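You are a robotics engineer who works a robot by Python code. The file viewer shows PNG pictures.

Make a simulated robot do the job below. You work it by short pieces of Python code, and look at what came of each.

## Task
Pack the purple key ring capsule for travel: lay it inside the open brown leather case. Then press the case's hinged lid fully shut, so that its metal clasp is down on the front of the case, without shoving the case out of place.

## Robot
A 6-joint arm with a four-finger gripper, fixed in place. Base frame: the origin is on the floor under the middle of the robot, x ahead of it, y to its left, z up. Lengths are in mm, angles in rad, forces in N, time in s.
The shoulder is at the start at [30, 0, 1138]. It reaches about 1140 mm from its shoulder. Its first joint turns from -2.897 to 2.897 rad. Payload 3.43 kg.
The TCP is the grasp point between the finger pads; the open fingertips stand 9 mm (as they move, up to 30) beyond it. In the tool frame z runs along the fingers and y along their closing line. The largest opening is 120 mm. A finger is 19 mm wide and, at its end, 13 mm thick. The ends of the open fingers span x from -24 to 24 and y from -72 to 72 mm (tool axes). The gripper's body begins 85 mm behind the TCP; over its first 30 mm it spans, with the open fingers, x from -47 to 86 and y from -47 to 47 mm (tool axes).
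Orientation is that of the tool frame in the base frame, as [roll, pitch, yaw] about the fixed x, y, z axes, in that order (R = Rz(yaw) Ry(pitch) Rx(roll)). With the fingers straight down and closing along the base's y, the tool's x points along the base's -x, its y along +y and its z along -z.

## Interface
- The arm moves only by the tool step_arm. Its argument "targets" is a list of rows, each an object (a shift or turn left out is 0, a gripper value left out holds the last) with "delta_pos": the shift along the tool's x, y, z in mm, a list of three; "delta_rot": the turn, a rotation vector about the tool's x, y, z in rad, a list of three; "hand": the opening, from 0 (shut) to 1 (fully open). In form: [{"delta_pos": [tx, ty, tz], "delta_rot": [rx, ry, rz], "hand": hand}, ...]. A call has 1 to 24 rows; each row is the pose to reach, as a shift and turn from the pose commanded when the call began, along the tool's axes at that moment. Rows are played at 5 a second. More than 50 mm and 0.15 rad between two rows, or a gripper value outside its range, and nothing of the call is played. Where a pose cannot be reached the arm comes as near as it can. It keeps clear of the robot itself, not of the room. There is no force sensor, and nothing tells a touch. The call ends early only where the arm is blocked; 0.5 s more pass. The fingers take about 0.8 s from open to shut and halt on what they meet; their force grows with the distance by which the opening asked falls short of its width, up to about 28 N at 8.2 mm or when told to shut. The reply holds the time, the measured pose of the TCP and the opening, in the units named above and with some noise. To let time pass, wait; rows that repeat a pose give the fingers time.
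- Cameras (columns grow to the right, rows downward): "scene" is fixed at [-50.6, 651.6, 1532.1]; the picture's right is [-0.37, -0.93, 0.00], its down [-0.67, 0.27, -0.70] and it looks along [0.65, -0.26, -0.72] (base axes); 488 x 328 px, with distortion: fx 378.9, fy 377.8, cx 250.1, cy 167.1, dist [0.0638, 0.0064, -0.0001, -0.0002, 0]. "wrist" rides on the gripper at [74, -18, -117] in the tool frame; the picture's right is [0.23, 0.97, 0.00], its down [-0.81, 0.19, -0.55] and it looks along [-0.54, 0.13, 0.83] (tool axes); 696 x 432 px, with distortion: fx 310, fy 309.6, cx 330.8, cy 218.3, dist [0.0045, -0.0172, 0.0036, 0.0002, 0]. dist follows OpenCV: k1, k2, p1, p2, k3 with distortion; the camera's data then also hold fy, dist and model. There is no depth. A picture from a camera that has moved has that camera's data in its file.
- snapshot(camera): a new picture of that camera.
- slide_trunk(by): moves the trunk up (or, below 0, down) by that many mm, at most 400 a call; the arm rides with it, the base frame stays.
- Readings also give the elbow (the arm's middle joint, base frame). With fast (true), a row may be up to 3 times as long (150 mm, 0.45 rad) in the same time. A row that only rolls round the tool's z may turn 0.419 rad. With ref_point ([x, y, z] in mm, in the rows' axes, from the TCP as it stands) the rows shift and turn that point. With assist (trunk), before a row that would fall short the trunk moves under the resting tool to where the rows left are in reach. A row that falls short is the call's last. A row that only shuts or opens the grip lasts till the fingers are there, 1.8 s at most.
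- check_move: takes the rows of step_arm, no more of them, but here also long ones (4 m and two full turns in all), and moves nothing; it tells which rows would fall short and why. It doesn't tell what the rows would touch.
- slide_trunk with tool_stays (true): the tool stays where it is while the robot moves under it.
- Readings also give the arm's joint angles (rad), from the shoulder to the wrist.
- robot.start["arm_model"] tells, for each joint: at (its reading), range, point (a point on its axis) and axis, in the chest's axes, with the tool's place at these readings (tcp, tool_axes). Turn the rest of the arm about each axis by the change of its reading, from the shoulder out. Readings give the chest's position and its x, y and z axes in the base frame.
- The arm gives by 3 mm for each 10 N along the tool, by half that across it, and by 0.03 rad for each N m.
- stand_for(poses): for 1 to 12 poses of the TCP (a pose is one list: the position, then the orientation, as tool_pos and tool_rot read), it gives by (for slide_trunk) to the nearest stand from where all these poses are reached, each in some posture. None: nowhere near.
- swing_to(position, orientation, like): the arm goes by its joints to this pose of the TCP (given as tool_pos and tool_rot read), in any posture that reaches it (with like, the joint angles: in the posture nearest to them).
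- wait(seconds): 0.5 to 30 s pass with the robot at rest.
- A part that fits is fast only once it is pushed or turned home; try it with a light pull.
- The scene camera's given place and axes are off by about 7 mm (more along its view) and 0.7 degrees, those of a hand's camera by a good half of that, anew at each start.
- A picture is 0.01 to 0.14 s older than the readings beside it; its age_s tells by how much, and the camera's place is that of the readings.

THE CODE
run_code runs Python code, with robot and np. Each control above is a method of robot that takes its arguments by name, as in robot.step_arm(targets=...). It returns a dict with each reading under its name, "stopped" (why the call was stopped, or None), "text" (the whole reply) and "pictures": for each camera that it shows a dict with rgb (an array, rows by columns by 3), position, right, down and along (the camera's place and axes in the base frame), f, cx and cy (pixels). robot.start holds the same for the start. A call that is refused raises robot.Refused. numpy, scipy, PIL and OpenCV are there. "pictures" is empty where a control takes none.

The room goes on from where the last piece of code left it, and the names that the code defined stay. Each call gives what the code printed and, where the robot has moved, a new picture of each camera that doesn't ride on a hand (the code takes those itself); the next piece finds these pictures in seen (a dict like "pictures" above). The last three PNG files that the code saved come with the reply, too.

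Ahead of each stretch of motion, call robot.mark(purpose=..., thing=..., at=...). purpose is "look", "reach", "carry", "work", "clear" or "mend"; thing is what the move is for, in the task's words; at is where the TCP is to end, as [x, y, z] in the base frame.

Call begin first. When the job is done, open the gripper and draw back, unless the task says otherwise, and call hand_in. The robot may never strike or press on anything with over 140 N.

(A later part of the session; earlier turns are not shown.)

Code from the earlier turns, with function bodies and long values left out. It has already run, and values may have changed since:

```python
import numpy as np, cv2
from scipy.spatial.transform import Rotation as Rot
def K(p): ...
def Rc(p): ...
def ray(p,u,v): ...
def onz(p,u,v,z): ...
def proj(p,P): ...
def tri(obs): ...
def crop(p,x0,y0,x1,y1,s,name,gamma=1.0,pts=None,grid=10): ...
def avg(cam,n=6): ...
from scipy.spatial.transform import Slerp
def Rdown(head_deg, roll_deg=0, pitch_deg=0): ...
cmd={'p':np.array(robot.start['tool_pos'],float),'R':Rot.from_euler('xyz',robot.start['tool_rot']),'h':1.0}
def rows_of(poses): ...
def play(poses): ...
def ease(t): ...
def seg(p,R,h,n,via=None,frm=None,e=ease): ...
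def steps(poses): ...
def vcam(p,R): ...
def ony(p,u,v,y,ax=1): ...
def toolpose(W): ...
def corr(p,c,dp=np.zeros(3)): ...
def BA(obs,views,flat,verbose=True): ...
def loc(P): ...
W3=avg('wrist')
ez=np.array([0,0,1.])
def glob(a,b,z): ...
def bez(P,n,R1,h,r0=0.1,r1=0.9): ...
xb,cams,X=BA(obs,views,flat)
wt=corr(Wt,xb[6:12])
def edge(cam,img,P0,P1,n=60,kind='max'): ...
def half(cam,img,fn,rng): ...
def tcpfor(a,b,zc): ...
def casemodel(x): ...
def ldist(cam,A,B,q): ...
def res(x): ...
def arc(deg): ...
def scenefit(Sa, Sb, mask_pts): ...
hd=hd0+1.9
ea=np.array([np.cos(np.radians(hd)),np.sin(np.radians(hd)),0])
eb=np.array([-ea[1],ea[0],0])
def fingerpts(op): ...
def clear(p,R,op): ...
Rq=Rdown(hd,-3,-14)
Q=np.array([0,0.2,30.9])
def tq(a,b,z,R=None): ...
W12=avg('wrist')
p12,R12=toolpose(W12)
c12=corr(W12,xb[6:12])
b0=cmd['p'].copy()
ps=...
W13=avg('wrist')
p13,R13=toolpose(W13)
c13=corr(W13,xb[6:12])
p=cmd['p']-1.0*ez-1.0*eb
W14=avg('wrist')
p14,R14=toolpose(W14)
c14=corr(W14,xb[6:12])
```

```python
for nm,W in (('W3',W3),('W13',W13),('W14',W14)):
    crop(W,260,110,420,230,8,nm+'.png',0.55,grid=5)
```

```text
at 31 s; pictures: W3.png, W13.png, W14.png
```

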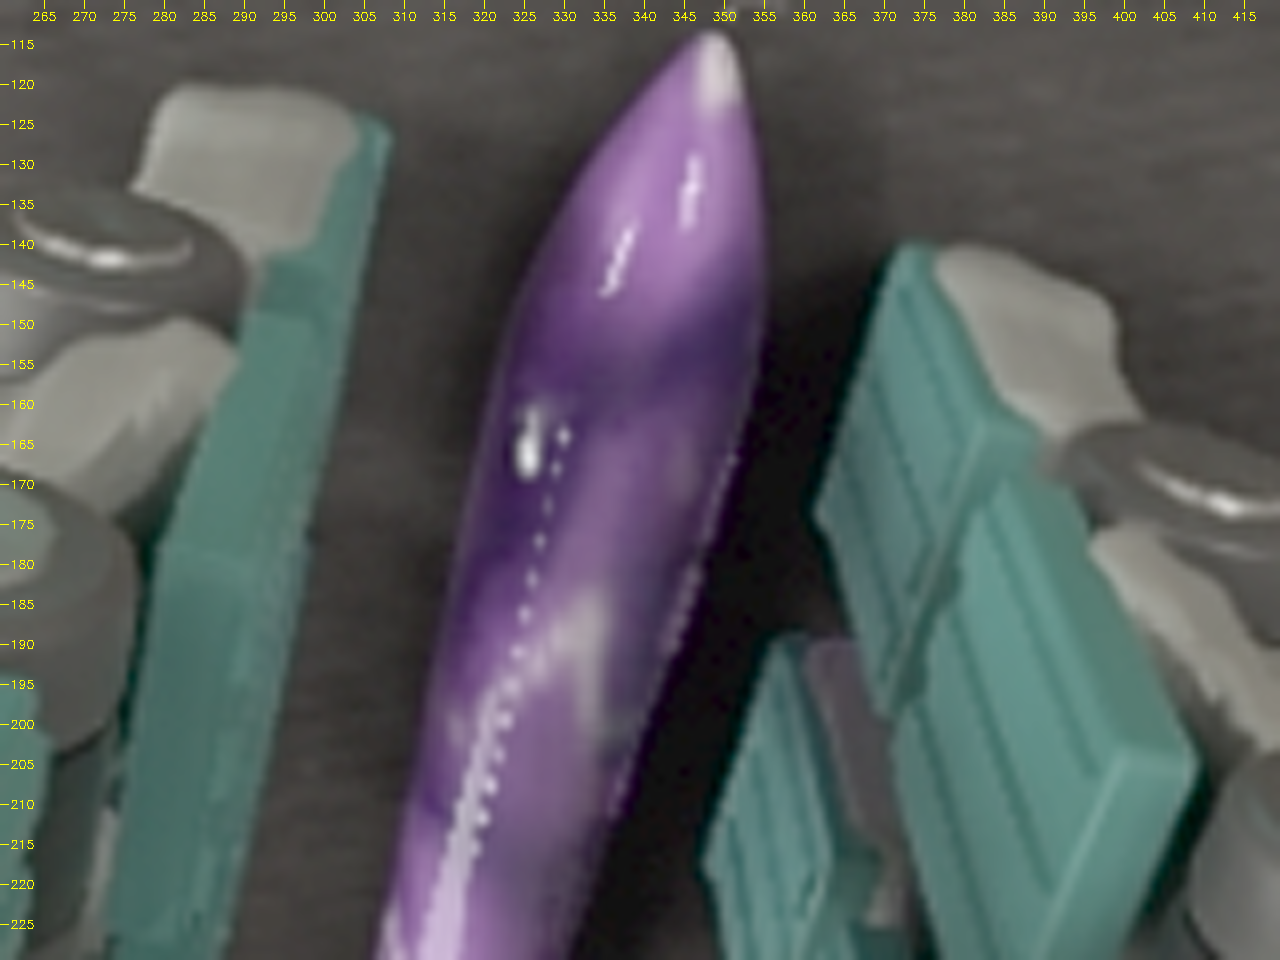

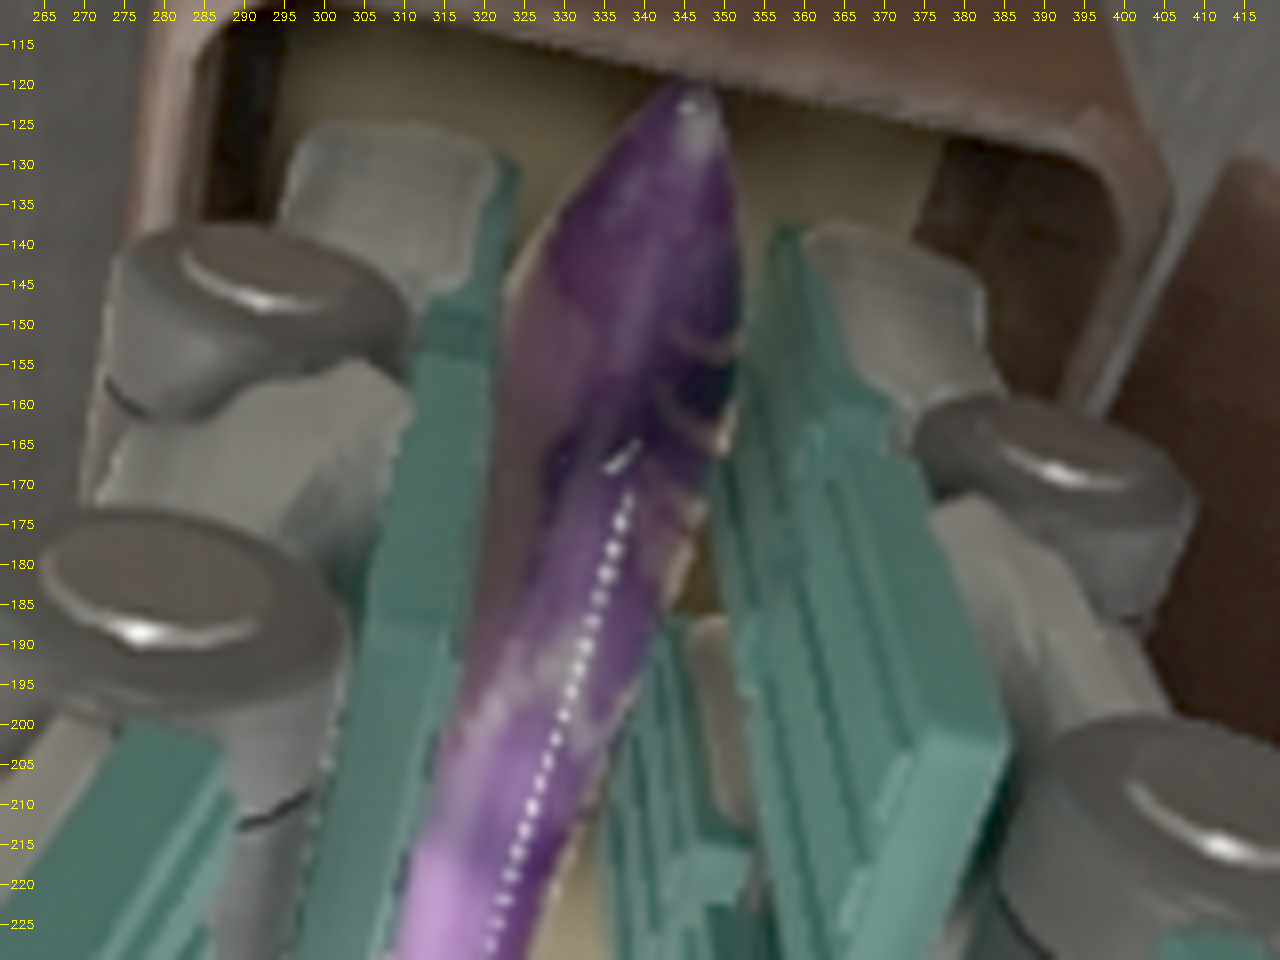

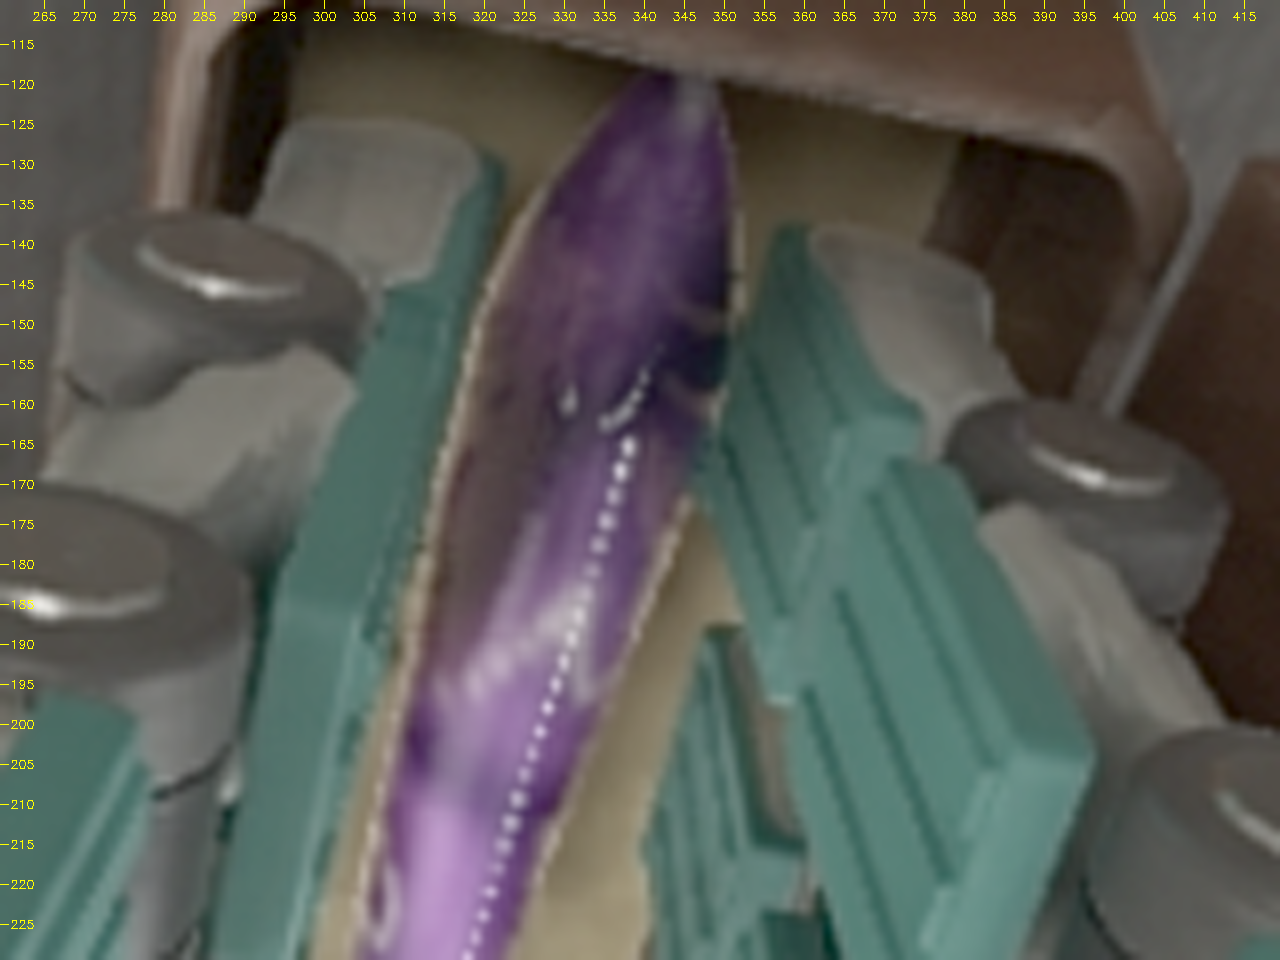

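```python
D={'W3':[(372,140.3,23.4),(382.5,163,23.4),(399.5,204,23.4),(356.7,189.5,-4.8),(347.7,217.5,-23.4),(308.5,126,23.4),(300.5,143,23.4),(290,180,23.4)],
'W13':[(356.5,137.8,23.4),(362,160.5,23.4),(375,201,23.4),(341,187,-4.8),(324.5,130,23.4),(320.5,149,23.4),(316,188,23.4)],
'W14':[(357,138,23.4),(365.5,161.5,23.4),(385.5,204.5,23.4),(347.3,188,-4.8),(339.7,215.5,-23.4),(322.3,129.5,23.4),(315.5,147,23.4),(303.5,187,23.4)]}
for k,v in D.items(): print(k,[ony(wt,a,b,x,0)[1:].round(1).tolist() for a,b,x in v])
print('rim inner',[loc(onz(c14,*q,783.5)) for q in ((285.7,120),(284,133),(400.5,138),(396,153),(340,117.5))])
print('rim inner 13',[loc(onz(c13,*q,783.5)) for q in ((284,120),(282.3,133),(398.5,138),(393.5,153),(340,118))])
print('floor edges',[loc(onz(c14,*q,762)) for q in ((296.5,115),(295.5,123),(378.5,129),(375.5,139))])
for nm,P in {'front tip':[23.4,-21.5,24],'back tip':[23.4,21.5,24],'pad':[23.4,8.5,28.8]}.items(): print(nm,loc(p14+R14.apply(P)))
```

```text
W3 [[15.6, 28.1], [16.8, 1.2], [17.6, -31.7], [15.9, 29.0], [15.8, 29.1], [-15.8, 27.8], [-17.8, 3.3], [-18.5, -30.6]]
W13 [[7.6, 26.5], [7.8, -1.0], [9.0, -33.1], [7.2, 28.1], [-8.1, 27.2], [-9.4, 1.5], [-10.1, -32.4]]
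W14 [[7.9, 26.4], [9.2, -1.3], [12.4, -34.0], [10.6, 28.5], [11.2, 29.6], [-9.1, 27.2], [-11.5, 2.5], [-14.0, -33.4]]
rim inner [array([-74.1, -24.1, 783.5]), array([-67.9, -24.1, 783.5]), array([-76.6,  24.8, 783.5]), array([-68.9,  25.8, 783.5]), array([-80.1,  -2.8, 783.5])]
rim inner 13 [array([-74.1, -24.3, 783.5]), array([-67.9, -24.3, 783.5]), array([-76.5,  24.6, 783.5]), array([-68.7,  25.4, 783.5]), array([-80.1,  -2.2, 783.5])]
floor edges [array([-65.1, -20. , 762. ]), array([-60.8, -19.9, 762. ]), array([-66.7,  20.7, 762. ]), array([-60.9,  21.1, 762. ])]
front tip [-64.7 -19.6 770.8]
back tip [-64.7  23.4 772.9]
pad [-63.6  10.6 767.6]
at 31 s; pictures: none, as the robot has not moved
```

```python
p=cmd['p'].copy(); h=16.6/120
play([(p,Rq,h)])
W15=avg('wrist',3); crop(W15,260,90,420,290,5,'a.png',0.6)
print([ony(wt,a,b,23.4,0)[1:] for a,b in ((357,138),(323,130))])
```

```text
t: 31.2
tool_pos: [668.5, 411.0, 802.3]
tool_rot: [3.089, 0.24, 2.597]
grip_width: 16.5
joint angles: [-0.637, 1.089, 0.0, 2.428, -0.202, 1.426, 1.19]
elbow: [329.9, 218.8, 1330.6]
joints allow a turn about the tool's z of: [1.745, -4.189]
trunk travel left (down, up): [-125.0, 415.0]
chest position: [4.1, 4.4, 1137.4]
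chest axes: [[1.0, 0.0, -0.0033], [-0.0001, 1.0, -0.0028], [0.0033, 0.0028, 1.0]]
stopped None | cmd [668.4 412.8 796.9] err [ 0.1 -1.8  5.4] roterr mrad [ 1.2  4.  -0.5]
[array([ 7.9, 26.4]), array([-8.8, 26.7])]
at 31 s; pictures: scene, a.png
```

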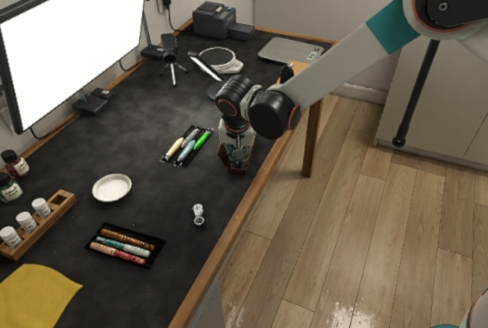

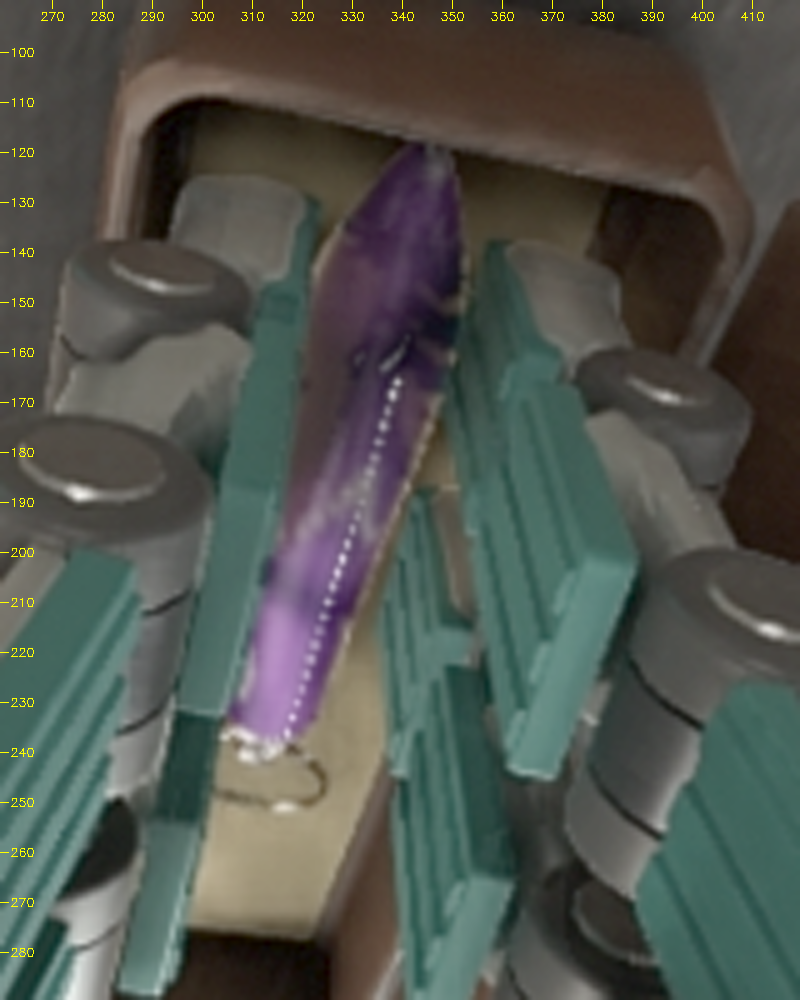

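```python
play([(p+4*ez,Rq,h),(p+10*ez,Rq,h)])
W16=avg('wrist',4); p16,R16=toolpose(W16); print(loc(p16)); c16=corr(W16,xb[6:12]); c15=corr(W15,xb[6:12])
ref=[onz(c15,310,238.5,768),onz(c15,346,116,770),onz(c15,340,117.3,783.5),onz(c15,402,134,783.5)]
crop(W16,260,80,420,290,5,'a.png',0.6,pts=proj(c16,ref))
```

```text
t: 32.1
tool_pos: [668.1, 413.5, 810.4]
tool_rot: [3.087, 0.24, 2.595]
grip_width: 16.5
joint angles: [-0.637, 1.072, 0.0, 2.416, -0.202, 1.426, 1.19]
elbow: [323.0, 215.5, 1335.6]
joints allow a turn about the tool's z of: [1.745, -4.189]
trunk travel left (down, up): [-125.0, 415.0]
chest position: [4.2, 4.4, 1137.4]
chest axes: [[1.0, 0.0, -0.0034], [0.0, 1.0, -0.0028], [0.0034, 0.0028, 1.0]]
stopped None | cmd [668.4 412.8 806.9] err [-0.3  0.7  3.5] roterr mrad [-0.3  3.9  1.4]
[-46.7  -0.1 808.4]
at 32 s; pictures: scene, a.png
```

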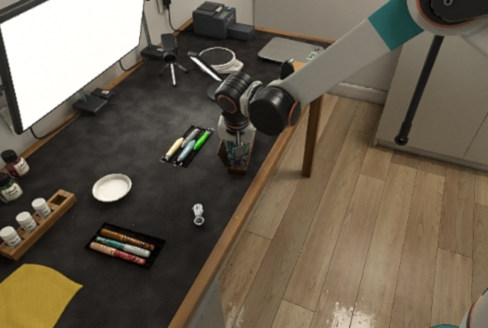

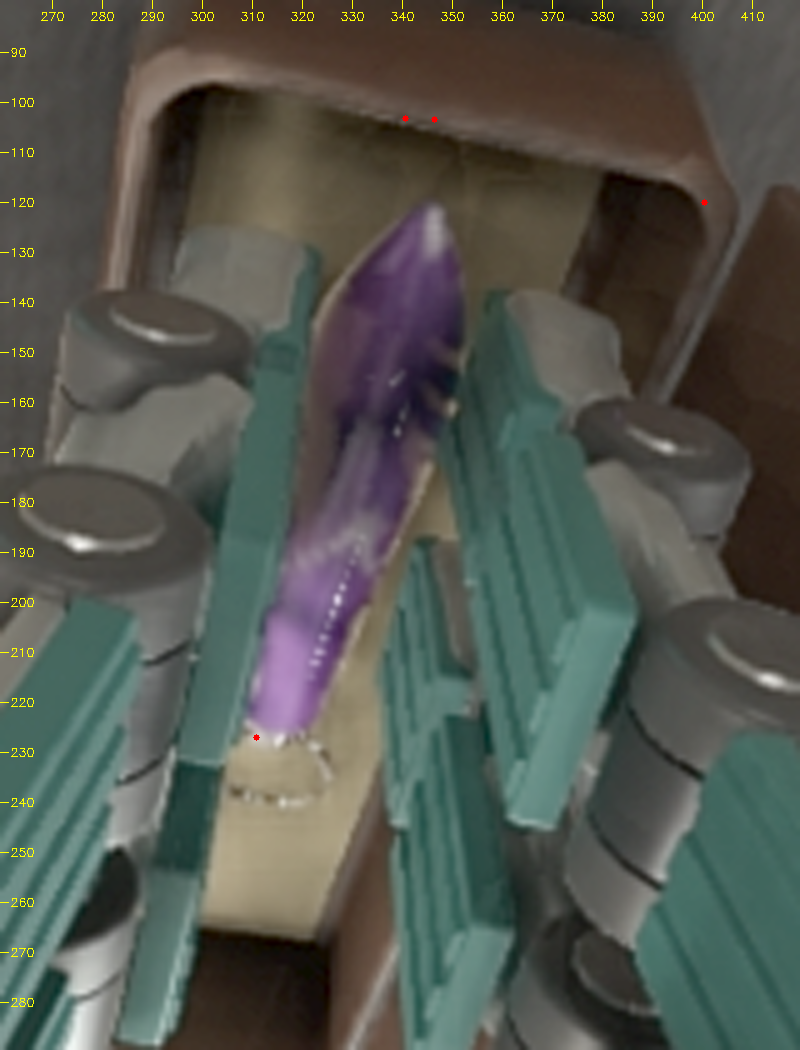

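```python
h=20.8/120
play([(cmd['p'],Rq,h)])
W17=avg('wrist',4); p17,R17=toolpose(W17); print(loc(p17)); c17=corr(W17,xb[6:12])
crop(W17,260,80,420,290,5,'a.png',0.6,pts=proj(c17,ref))
```

```text
t: 32.8
tool_pos: [667.9, 413.6, 810.6]
tool_rot: [3.088, 0.239, 2.598]
grip_width: 21.3
joint angles: [-0.637, 1.072, 0.0, 2.416, -0.202, 1.428, 1.19]
elbow: [323.0, 215.5, 1335.6]
joints allow a turn about the tool's z of: [1.745, -4.189]
trunk travel left (down, up): [-125.0, 415.0]
chest position: [4.2, 4.4, 1137.4]
chest axes: [[1.0, 0.0, -0.0034], [0.0, 1.0, -0.0028], [0.0034, 0.0028, 1.0]]
stopped None | cmd [668.4 412.8 806.9] err [-0.5  0.8  3.7] roterr mrad [-0.1  5.1 -1.5]
[-47.3  -0.1 808.5]
at 33 s; pictures: scene, a.png
```

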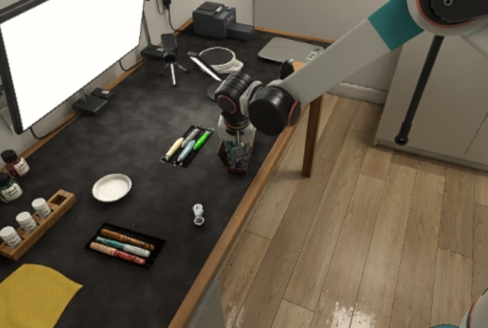

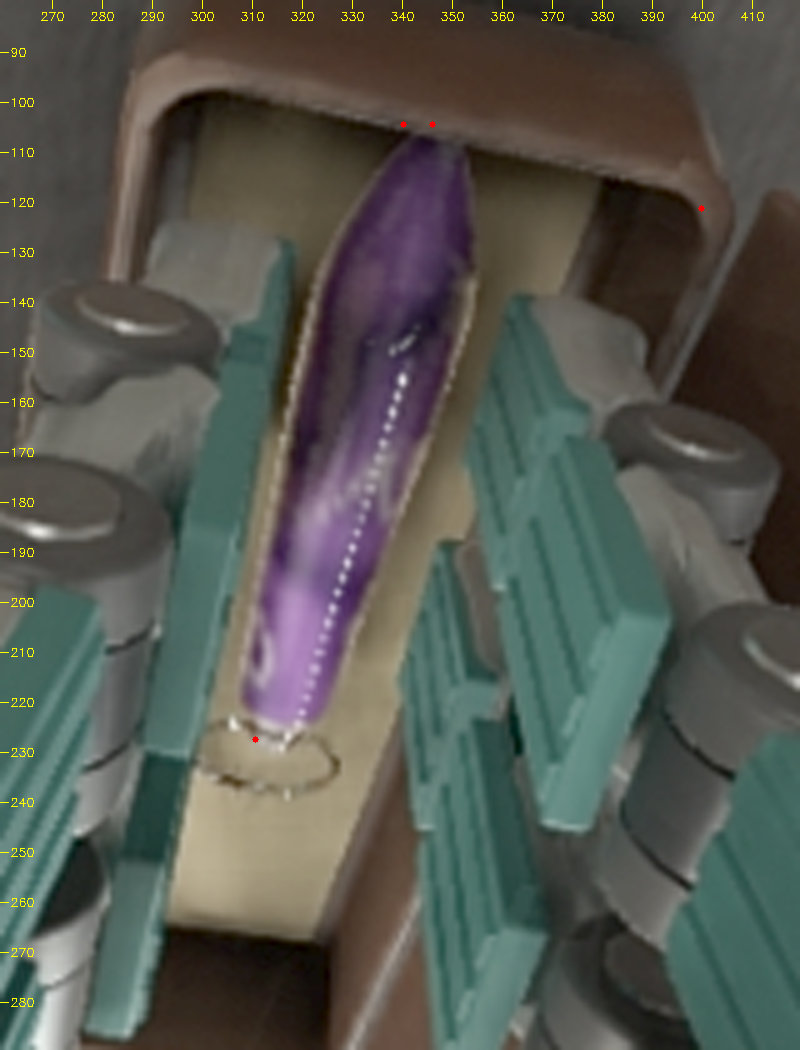

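```python
off=p17-cmd['p']; Rv=Rdown(hd)
sl=Slerp([0,1],Rot.concatenate([Rq,Rv]))
wp=[(-47.3,-0.3,817,0),(-47.3,-1,832,0.03),(-47,-2.5,852,.2),(-45,-2,871,.4),(-42,3,884,.55)]
ps=[(glob(a,b,z)-off,sl(u),h) for a,b,z,u in wp]; print(steps(ps))
cl=[clear(p+off,R,21.3) for p,R,_ in ps]; print(cl)
assert min(c[0] for c in cl)>5
robot.mark(purpose="clear",thing="purple key ring capsule",at=glob(-42,3,884).tolist())
play(ps)
W18=avg('wrist',4); p18,R18=toolpose(W18); print(loc(p18)); c18=corr(W18,xb[6:12])
crop(W18,220,20,480,310,4,'a.png',0.6,pts=proj(c18,ref+[glob(a,b,783.5) for a in np.arange(-80,81,20) for b in (-24.3,24.3)]+[glob(a,48.5,835) for a in (-82,-40,0)]))
S18=avg('scene'); crop(S18,190,90,280,190,9,'c.png',0.7)
```

```text
(np.float64(20.05841469309078), 0.04997315937642852)
[[15.8, 4.5, 3.2], [12.0, 10.8, 16.4], [12.0, 20.2, 37.2], [9.1, 27.3, 56.5], [14.8, 30.2, 70.1]]
t: 34.2
tool_pos: [675.9, 411.1, 885.4]
tool_rot: [3.114, 0.11, 2.603]
grip_width: 21.3
joint angles: [-0.593, 0.974, 0.0, 2.25, -0.089, 1.497, 1.136]
elbow: [312.6, 192.3, 1369.1]
joints allow a turn about the tool's z of: [1.745, -4.014]
trunk travel left (down, up): [-125.0, 415.0]
chest position: [4.4, 4.2, 1137.4]
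chest axes: [[1.0, 0.0001, -0.0036], [-0.0001, 1.0, -0.0026], [0.0036, 0.0026, 1.0]]
stopped None | cmd [674.5 412.7 882.4] err [ 1.4 -1.6  3. ] roterr mrad [-3.7 -0.2  2.1]
[-38.6   0.5 885. ]
at 34 s; pictures: scene, a.png, c.png
```

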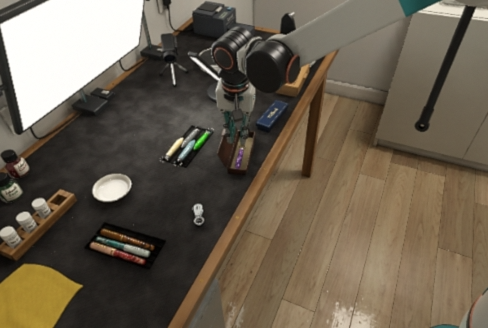

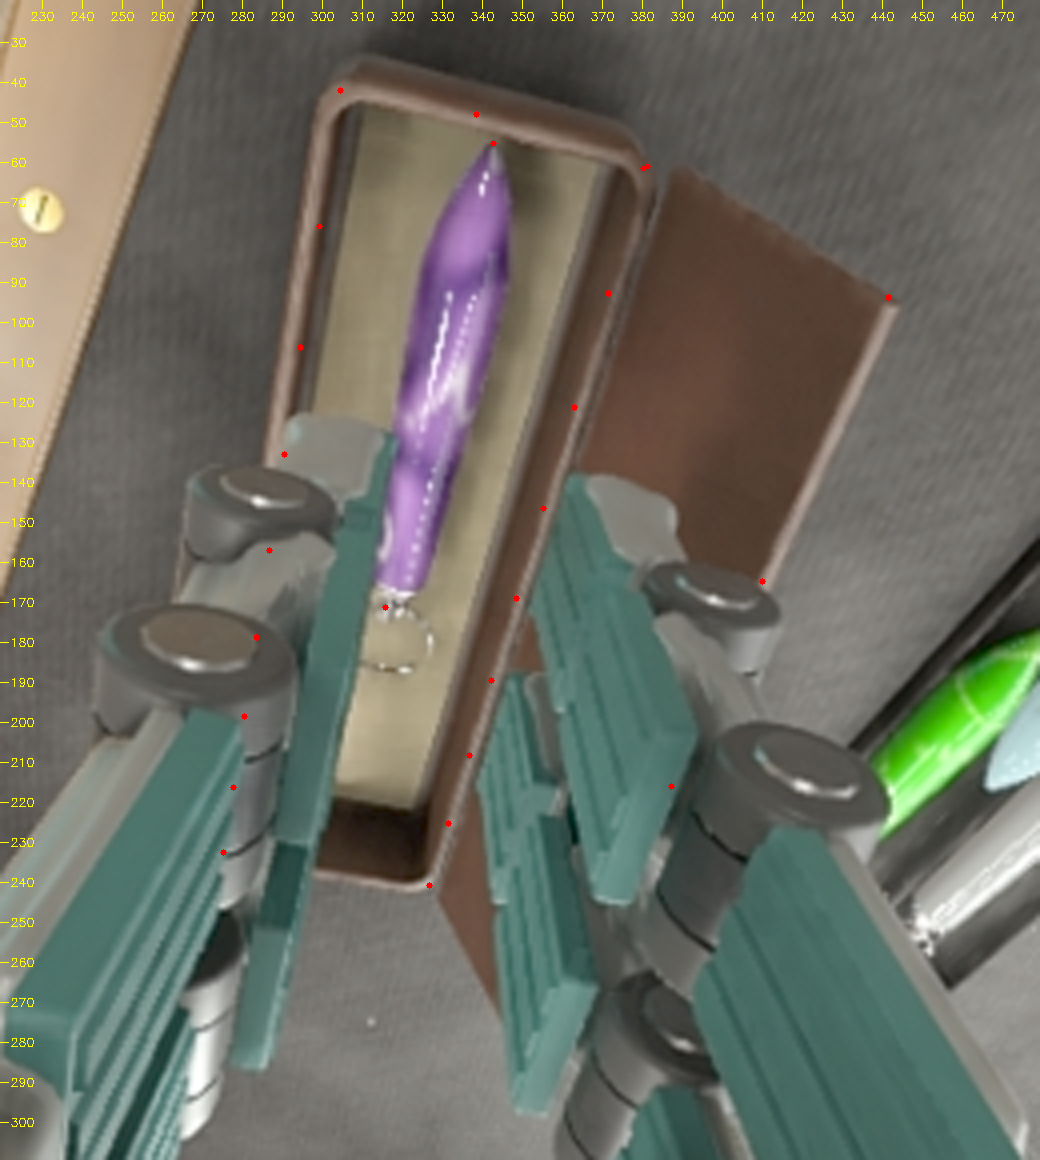

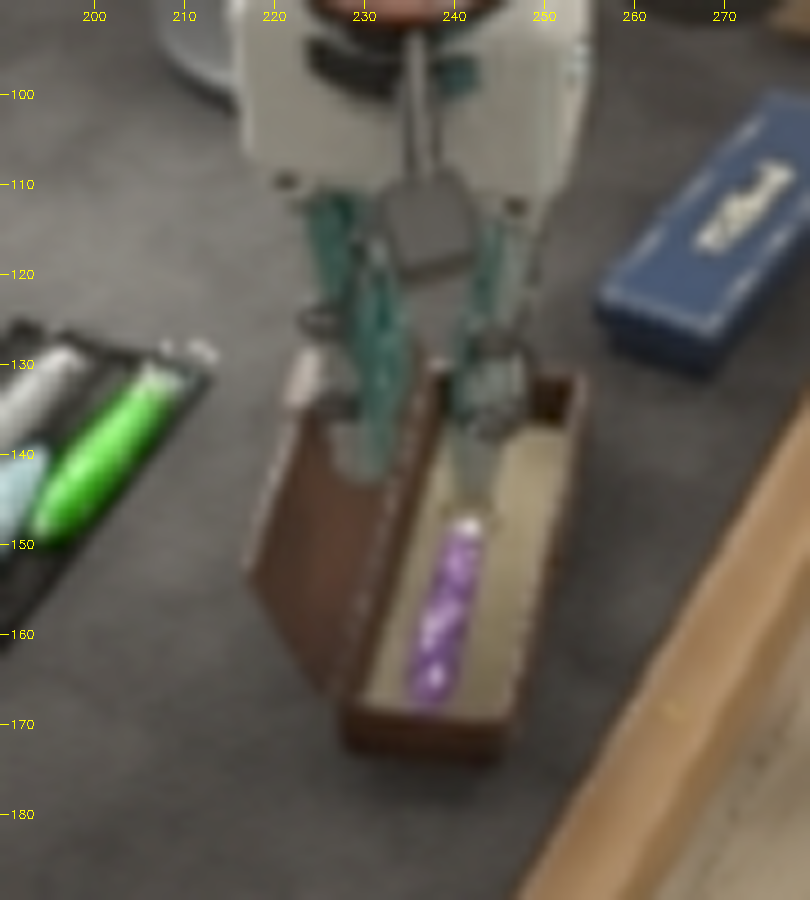

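```python
off=np.array([-0.5,-1.2,2.5]); R18c=cmd['R']; sl=Slerp([0,1],Rot.concatenate([R18c,Rv]))
wp=[(-36,11,890,.2,17),(-28,30,892,.5,11),(-17,51,889,.8,5),(-7,67,879,1,0),(-1,73,866,1,0),(0,72,853,1,0)]
ps=[(glob(a,b,z)-off,sl(u),o/120) for a,b,z,u,o in wp]; print(steps(ps))
cl=[clear(p+off,R,hh*120) for p,R,hh in ps]; print(cl)
assert min(min(c) for c in cl)>5
robot.mark(purpose="reach",thing="the case's hinged lid",at=glob(0,72,853).tolist())
play(ps)
W19=avg('wrist',4); p19,R19=toolpose(W19); print(loc(p19)); c19=corr(W19,xb[6:12])
crop(W19,160,0,440,290,4,'a.png',0.6,pts=proj(c19,[glob(a,49.5,835) for a in (-60,-40,-20,20,60,82)]))
S19=avg('scene'); crop(S19,190,90,280,190,9,'c.png',0.7)
```

```text
(np.float64(23.895606290697028), 0.033731882579089253)
[[18.6, 31.6, 75.9], [17.5, 29.5, 78.3], [17.8, 24.7, 79.2], [15.6, 19.3, 74.9], [11.8, 13.9, 65.9], [11.3, 11.4, 54.6]]
t: 35.9
tool_pos: [742.4, 452.0, 853.5]
tool_rot: [3.139, 0.004, 2.61]
grip_width: 0.2
joint angles: [-0.564, 1.246, 0.0, 2.028, 0.0, 1.562, 1.094]
elbow: [362.1, 211.7, 1270.7]
joints allow a turn about the tool's z of: [1.92, -4.014]
trunk travel left (down, up): [-125.0, 415.0]
chest position: [4.8, 4.5, 1137.4]
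chest axes: [[1.0, 0.0, -0.004], [0.0, 1.0, -0.0029], [0.004, 0.0029, 1.0]]
stopped None | cmd [745.7 452.6 850.5] err [-3.3 -0.6  3. ] roterr mrad [-2.6 -4.  -0.7]
[ -1.1  71.9 852.3]
at 36 s; pictures: scene, a.png, c.png
```

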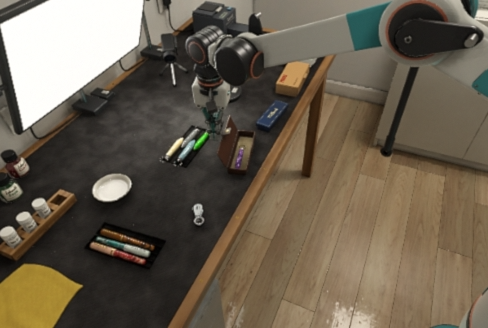

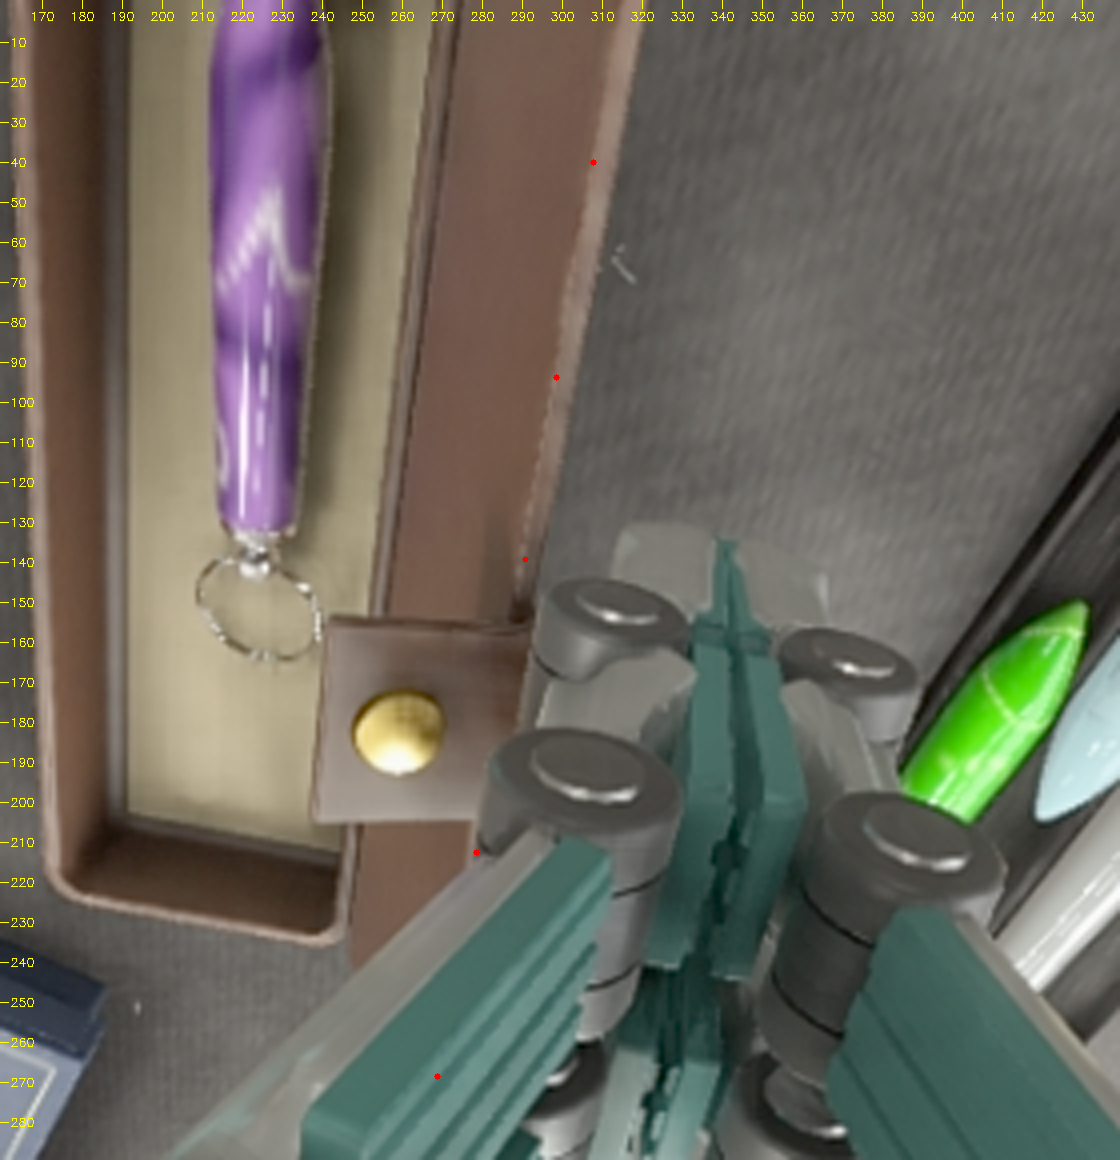

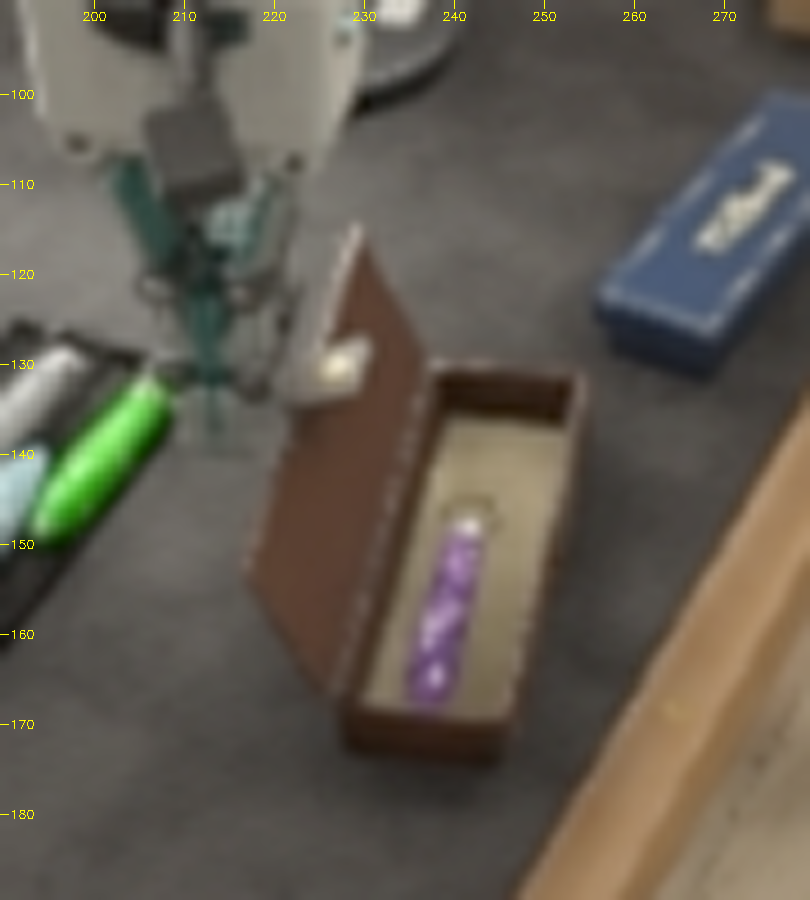

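```python
def lidtcp(th,r):
    t=np.radians(th); return glob(0,27.5-r*np.cos(t)+4.7*np.sin(t)+9.3,784.5+r*np.sin(t)+4.7*np.cos(t)+25.3)
robot.mark(purpose="work",thing="the case's hinged lid",at=lidtcp(0,46).tolist())
off=np.array([-0.5,0.3,1.5])
ps=[(glob(0,b,852.5)-off,Rv,0) for b in (66,59,51,43,36)]+[(lidtcp(74,43)-off,Rv,0)]
play(ps)
W20=avg('wrist',4); p20,R20=toolpose(W20); print(loc(p20)); c20=corr(W20,xb[6:12])
crop(W20,180,0,460,290,4,'a.png',0.6,pts=proj(c20,[glob(a,-24.3,783.5) for a in np.arange(-80,81,20)]))
S20=avg('scene'); crop(S20,190,90,280,190,9,'c.png',0.7)
```

```text
t: 37.5
tool_pos: [725.2, 413.3, 854.4]
tool_rot: [3.137, 0.004, 2.61]
grip_width: 0.2
joint angles: [-0.536, 1.147, 0.0, 2.145, 0.0, 1.56, 1.066]
elbow: [356.1, 192.0, 1309.7]
joints allow a turn about the tool's z of: [1.92, -4.014]
trunk travel left (down, up): [-125.0, 415.0]
chest position: [4.7, 4.1, 1137.4]
chest axes: [[1.0, 0.0, -0.0039], [0.0, 1.0, -0.0026], [0.0039, 0.0026, 1.0]]
stopped None | cmd [724.1 414.5 850.9] err [ 1.1 -1.2  3.5] roterr mrad [-4.6 -4.  -0.7]
[  1.3  28.2 852.6]
at 37 s; pictures: scene, a.png, c.png
```

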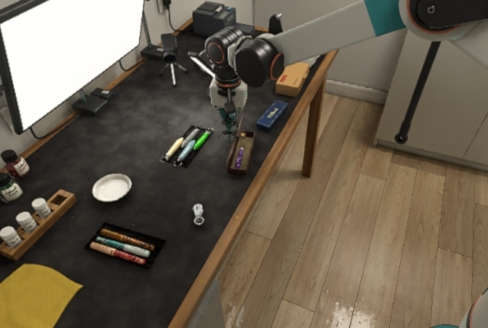

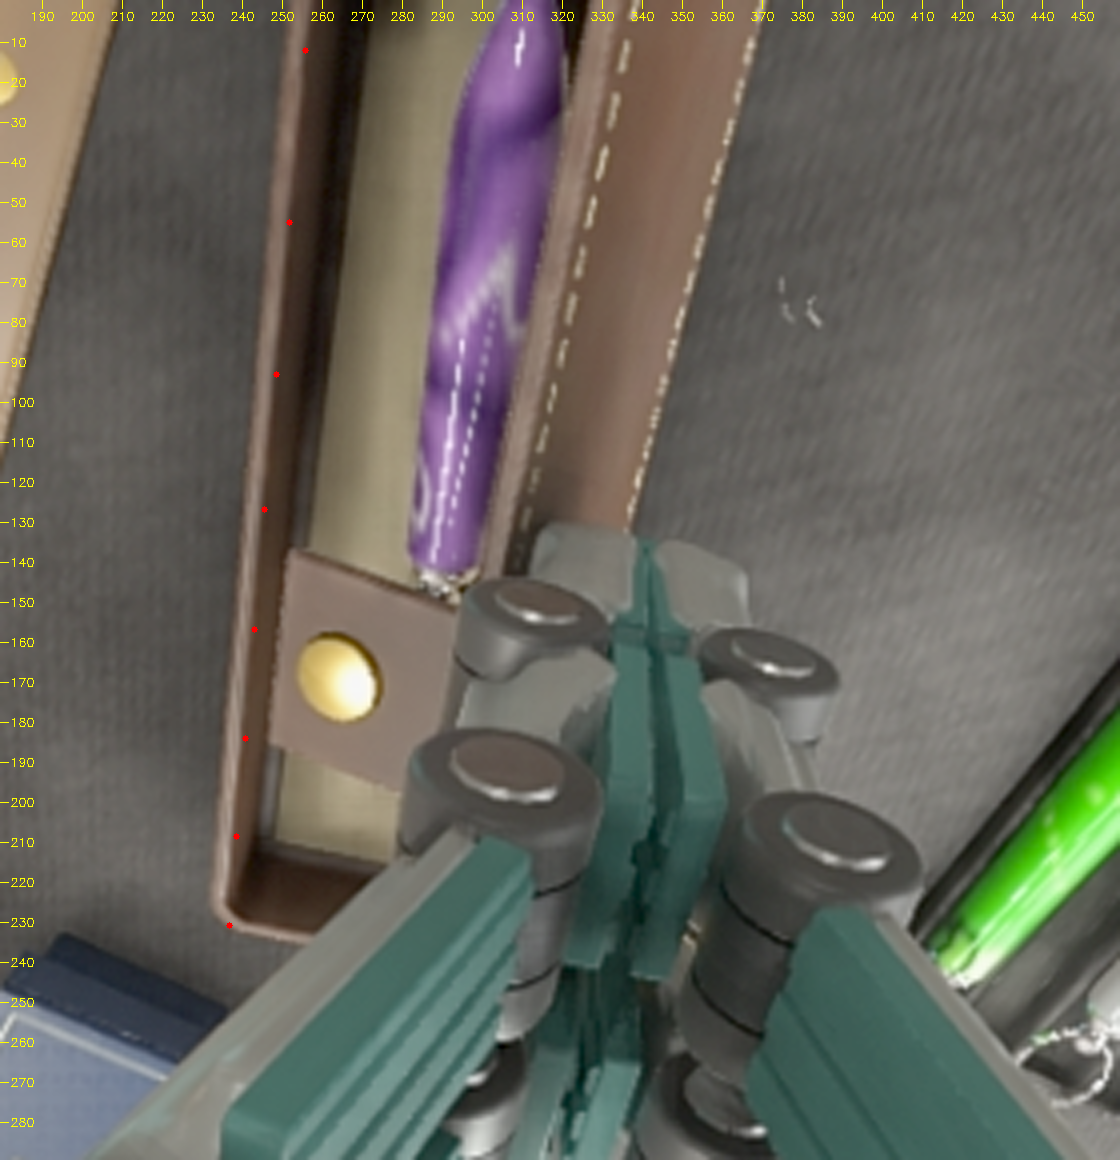

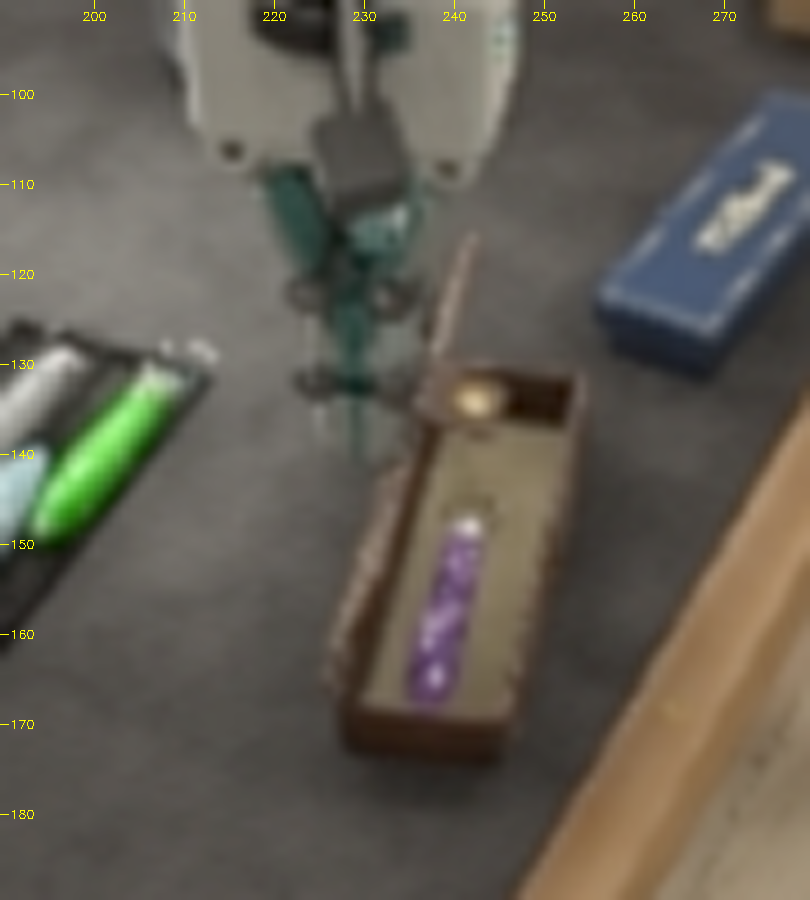

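```python
ps=[(lidtcp(th,r)-off,Rv,0) for th,r in ((67,43),(57,43.3),(46,43.6),(35,44),(25,44.3),(16,44.6),(10,44.8),(6,45))]
play(ps)
W21=avg('wrist',4); p21,R21=toolpose(W21); print(loc(p21)); c21=corr(W21,xb[6:12])
crop(W21,220,0,500,300,4,'a.png',0.6,pts=proj(c21,[glob(a,b,786) for a in np.arange(-80,81,20) for b in (-27,27)]))
S21=avg('scene'); crop(S21,200,100,280,185,11,'c.png',0.7)
```

```text
t: 39.4
tool_pos: [704.1, 382.7, 821.3]
tool_rot: [3.139, 0.004, 2.61]
grip_width: 0.2
joint angles: [-0.517, 1.127, 0.0, 2.272, 0.0, 1.562, 1.045]
elbow: [357.6, 184.8, 1318.6]
joints allow a turn about the tool's z of: [1.92, -4.014]
trunk travel left (down, up): [-125.0, 415.0]
chest position: [4.7, 4.2, 1137.4]
chest axes: [[1.0, 0.0, -0.0038], [0.0, 1.0, -0.0026], [0.0038, 0.0026, 1.0]]
stopped None | cmd [705.4 382.7 817.7] err [-1.3  0.   3.6] roterr mrad [-2.6 -4.  -0.7]
[ -1.5  -7.1 820.8]
at 39 s; pictures: scene, a.png, c.png
```

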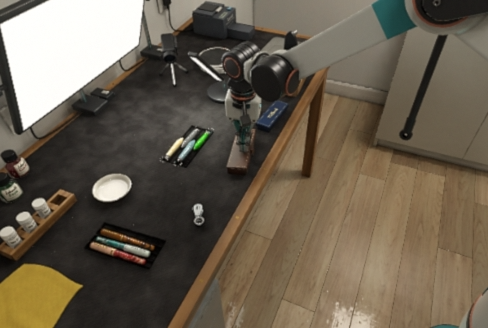

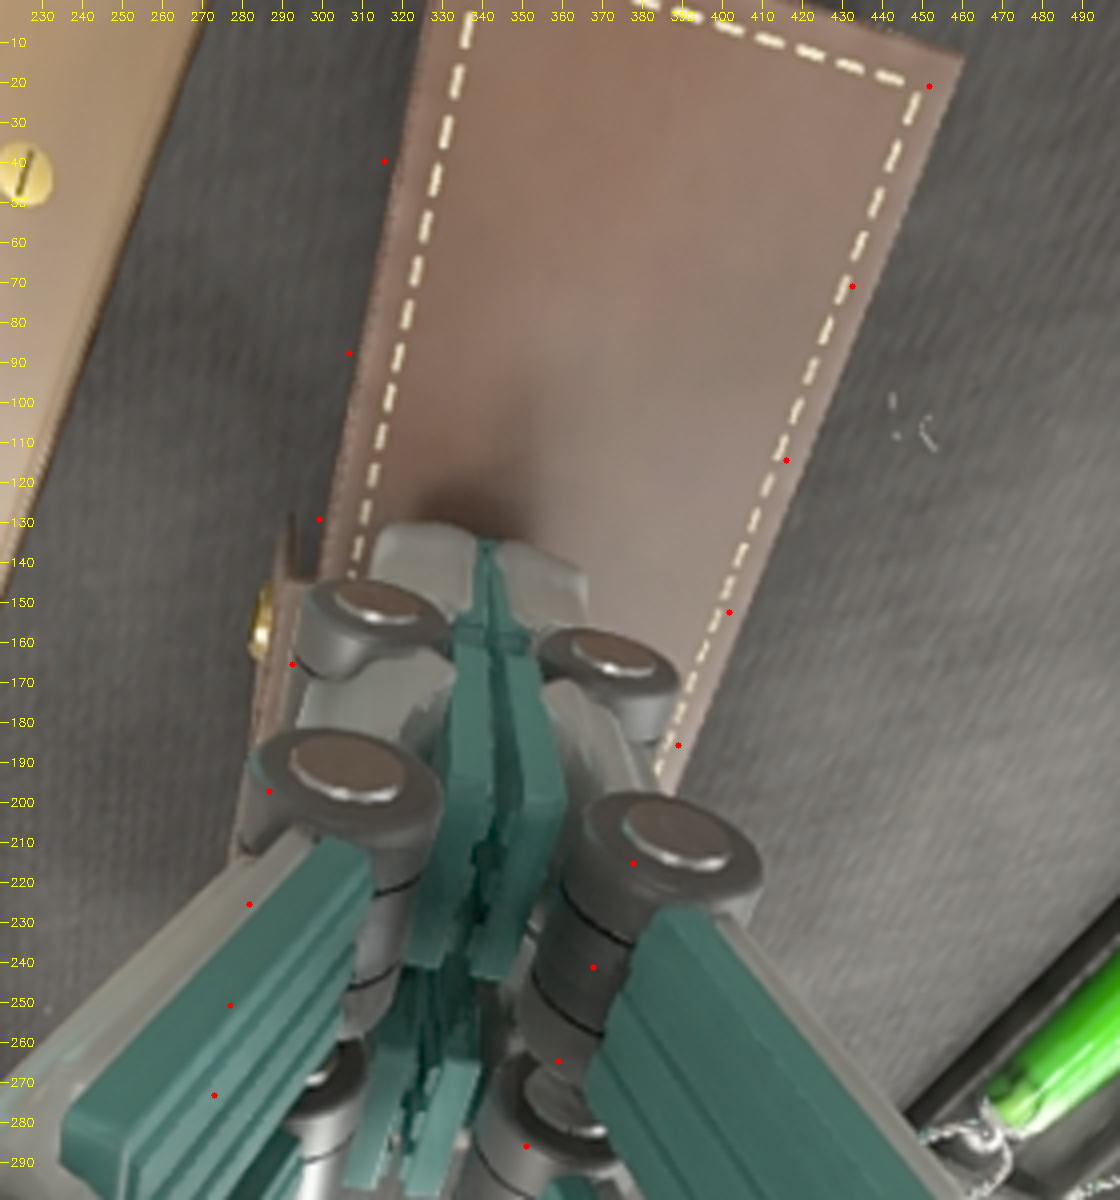

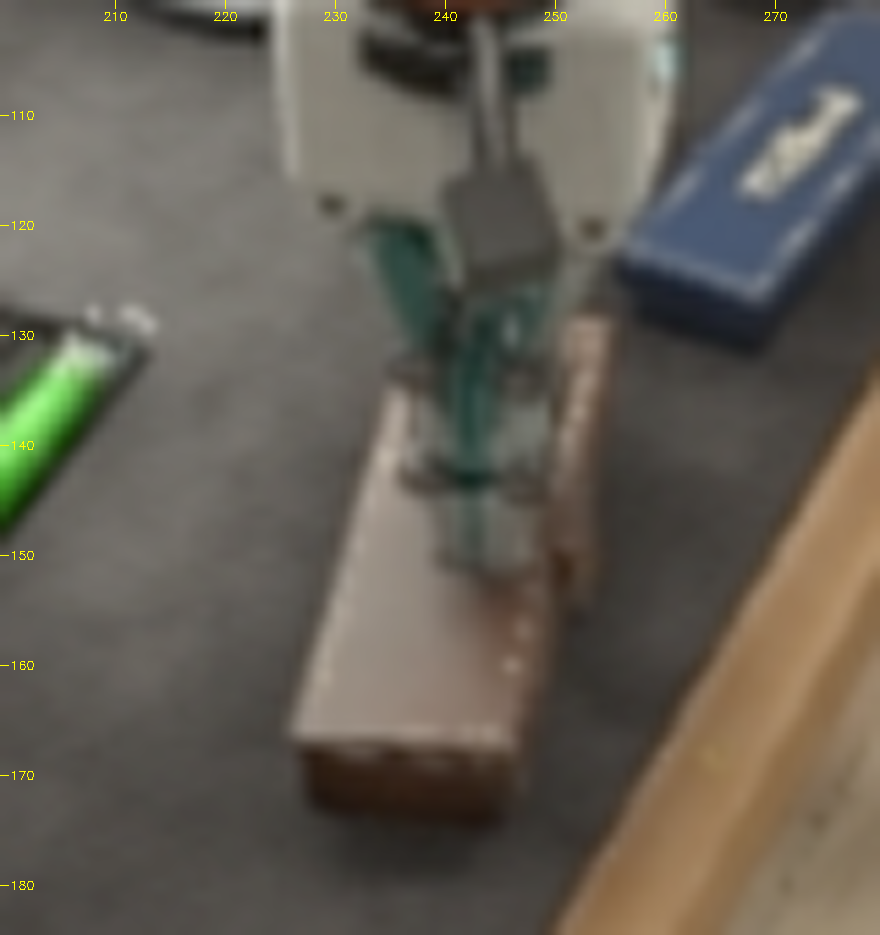

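```python
b0=cmd['p'].copy()
play([(b0-dz*ez-0.5*eb,Rv,0) for dz in (3.5,7,10)])
W22=avg('wrist',4); p22,R22=toolpose(W22); print(loc(p22)); c22=corr(W22,xb[6:12])
crop(W22,220,0,500,300,4,'a.png',0.6,pts=proj(c22,[glob(a,b,786) for a in np.arange(-80,81,20) for b in (-27,27)]))
S22=avg('scene'); crop(S22,200,100,280,185,11,'c.png',0.7)
```

```text
t: 40.2
tool_pos: [705.1, 381.3, 816.6]
tool_rot: [3.139, 0.003, 2.61]
grip_width: 0.2
joint angles: [-0.515, 1.141, 0.0, 2.278, 0.0, 1.564, 1.045]
elbow: [359.1, 186.5, 1312.0]
joints allow a turn about the tool's z of: [1.92, -4.014]
trunk travel left (down, up): [-125.0, 415.0]
chest position: [3.7, 1.6, 1137.4]
chest axes: [[1.0, 0.0, -0.0026], [0.0, 1.0, -0.002], [0.0026, 0.002, 1.0]]
stopped None | cmd [705.1 382.2 807.7] err [-0.  -0.9  8.9] roterr mrad [-2.6 -3.  -0.7]
[ -0.8  -8.4 816.7]
at 40 s; pictures: scene, a.png, c.png
```

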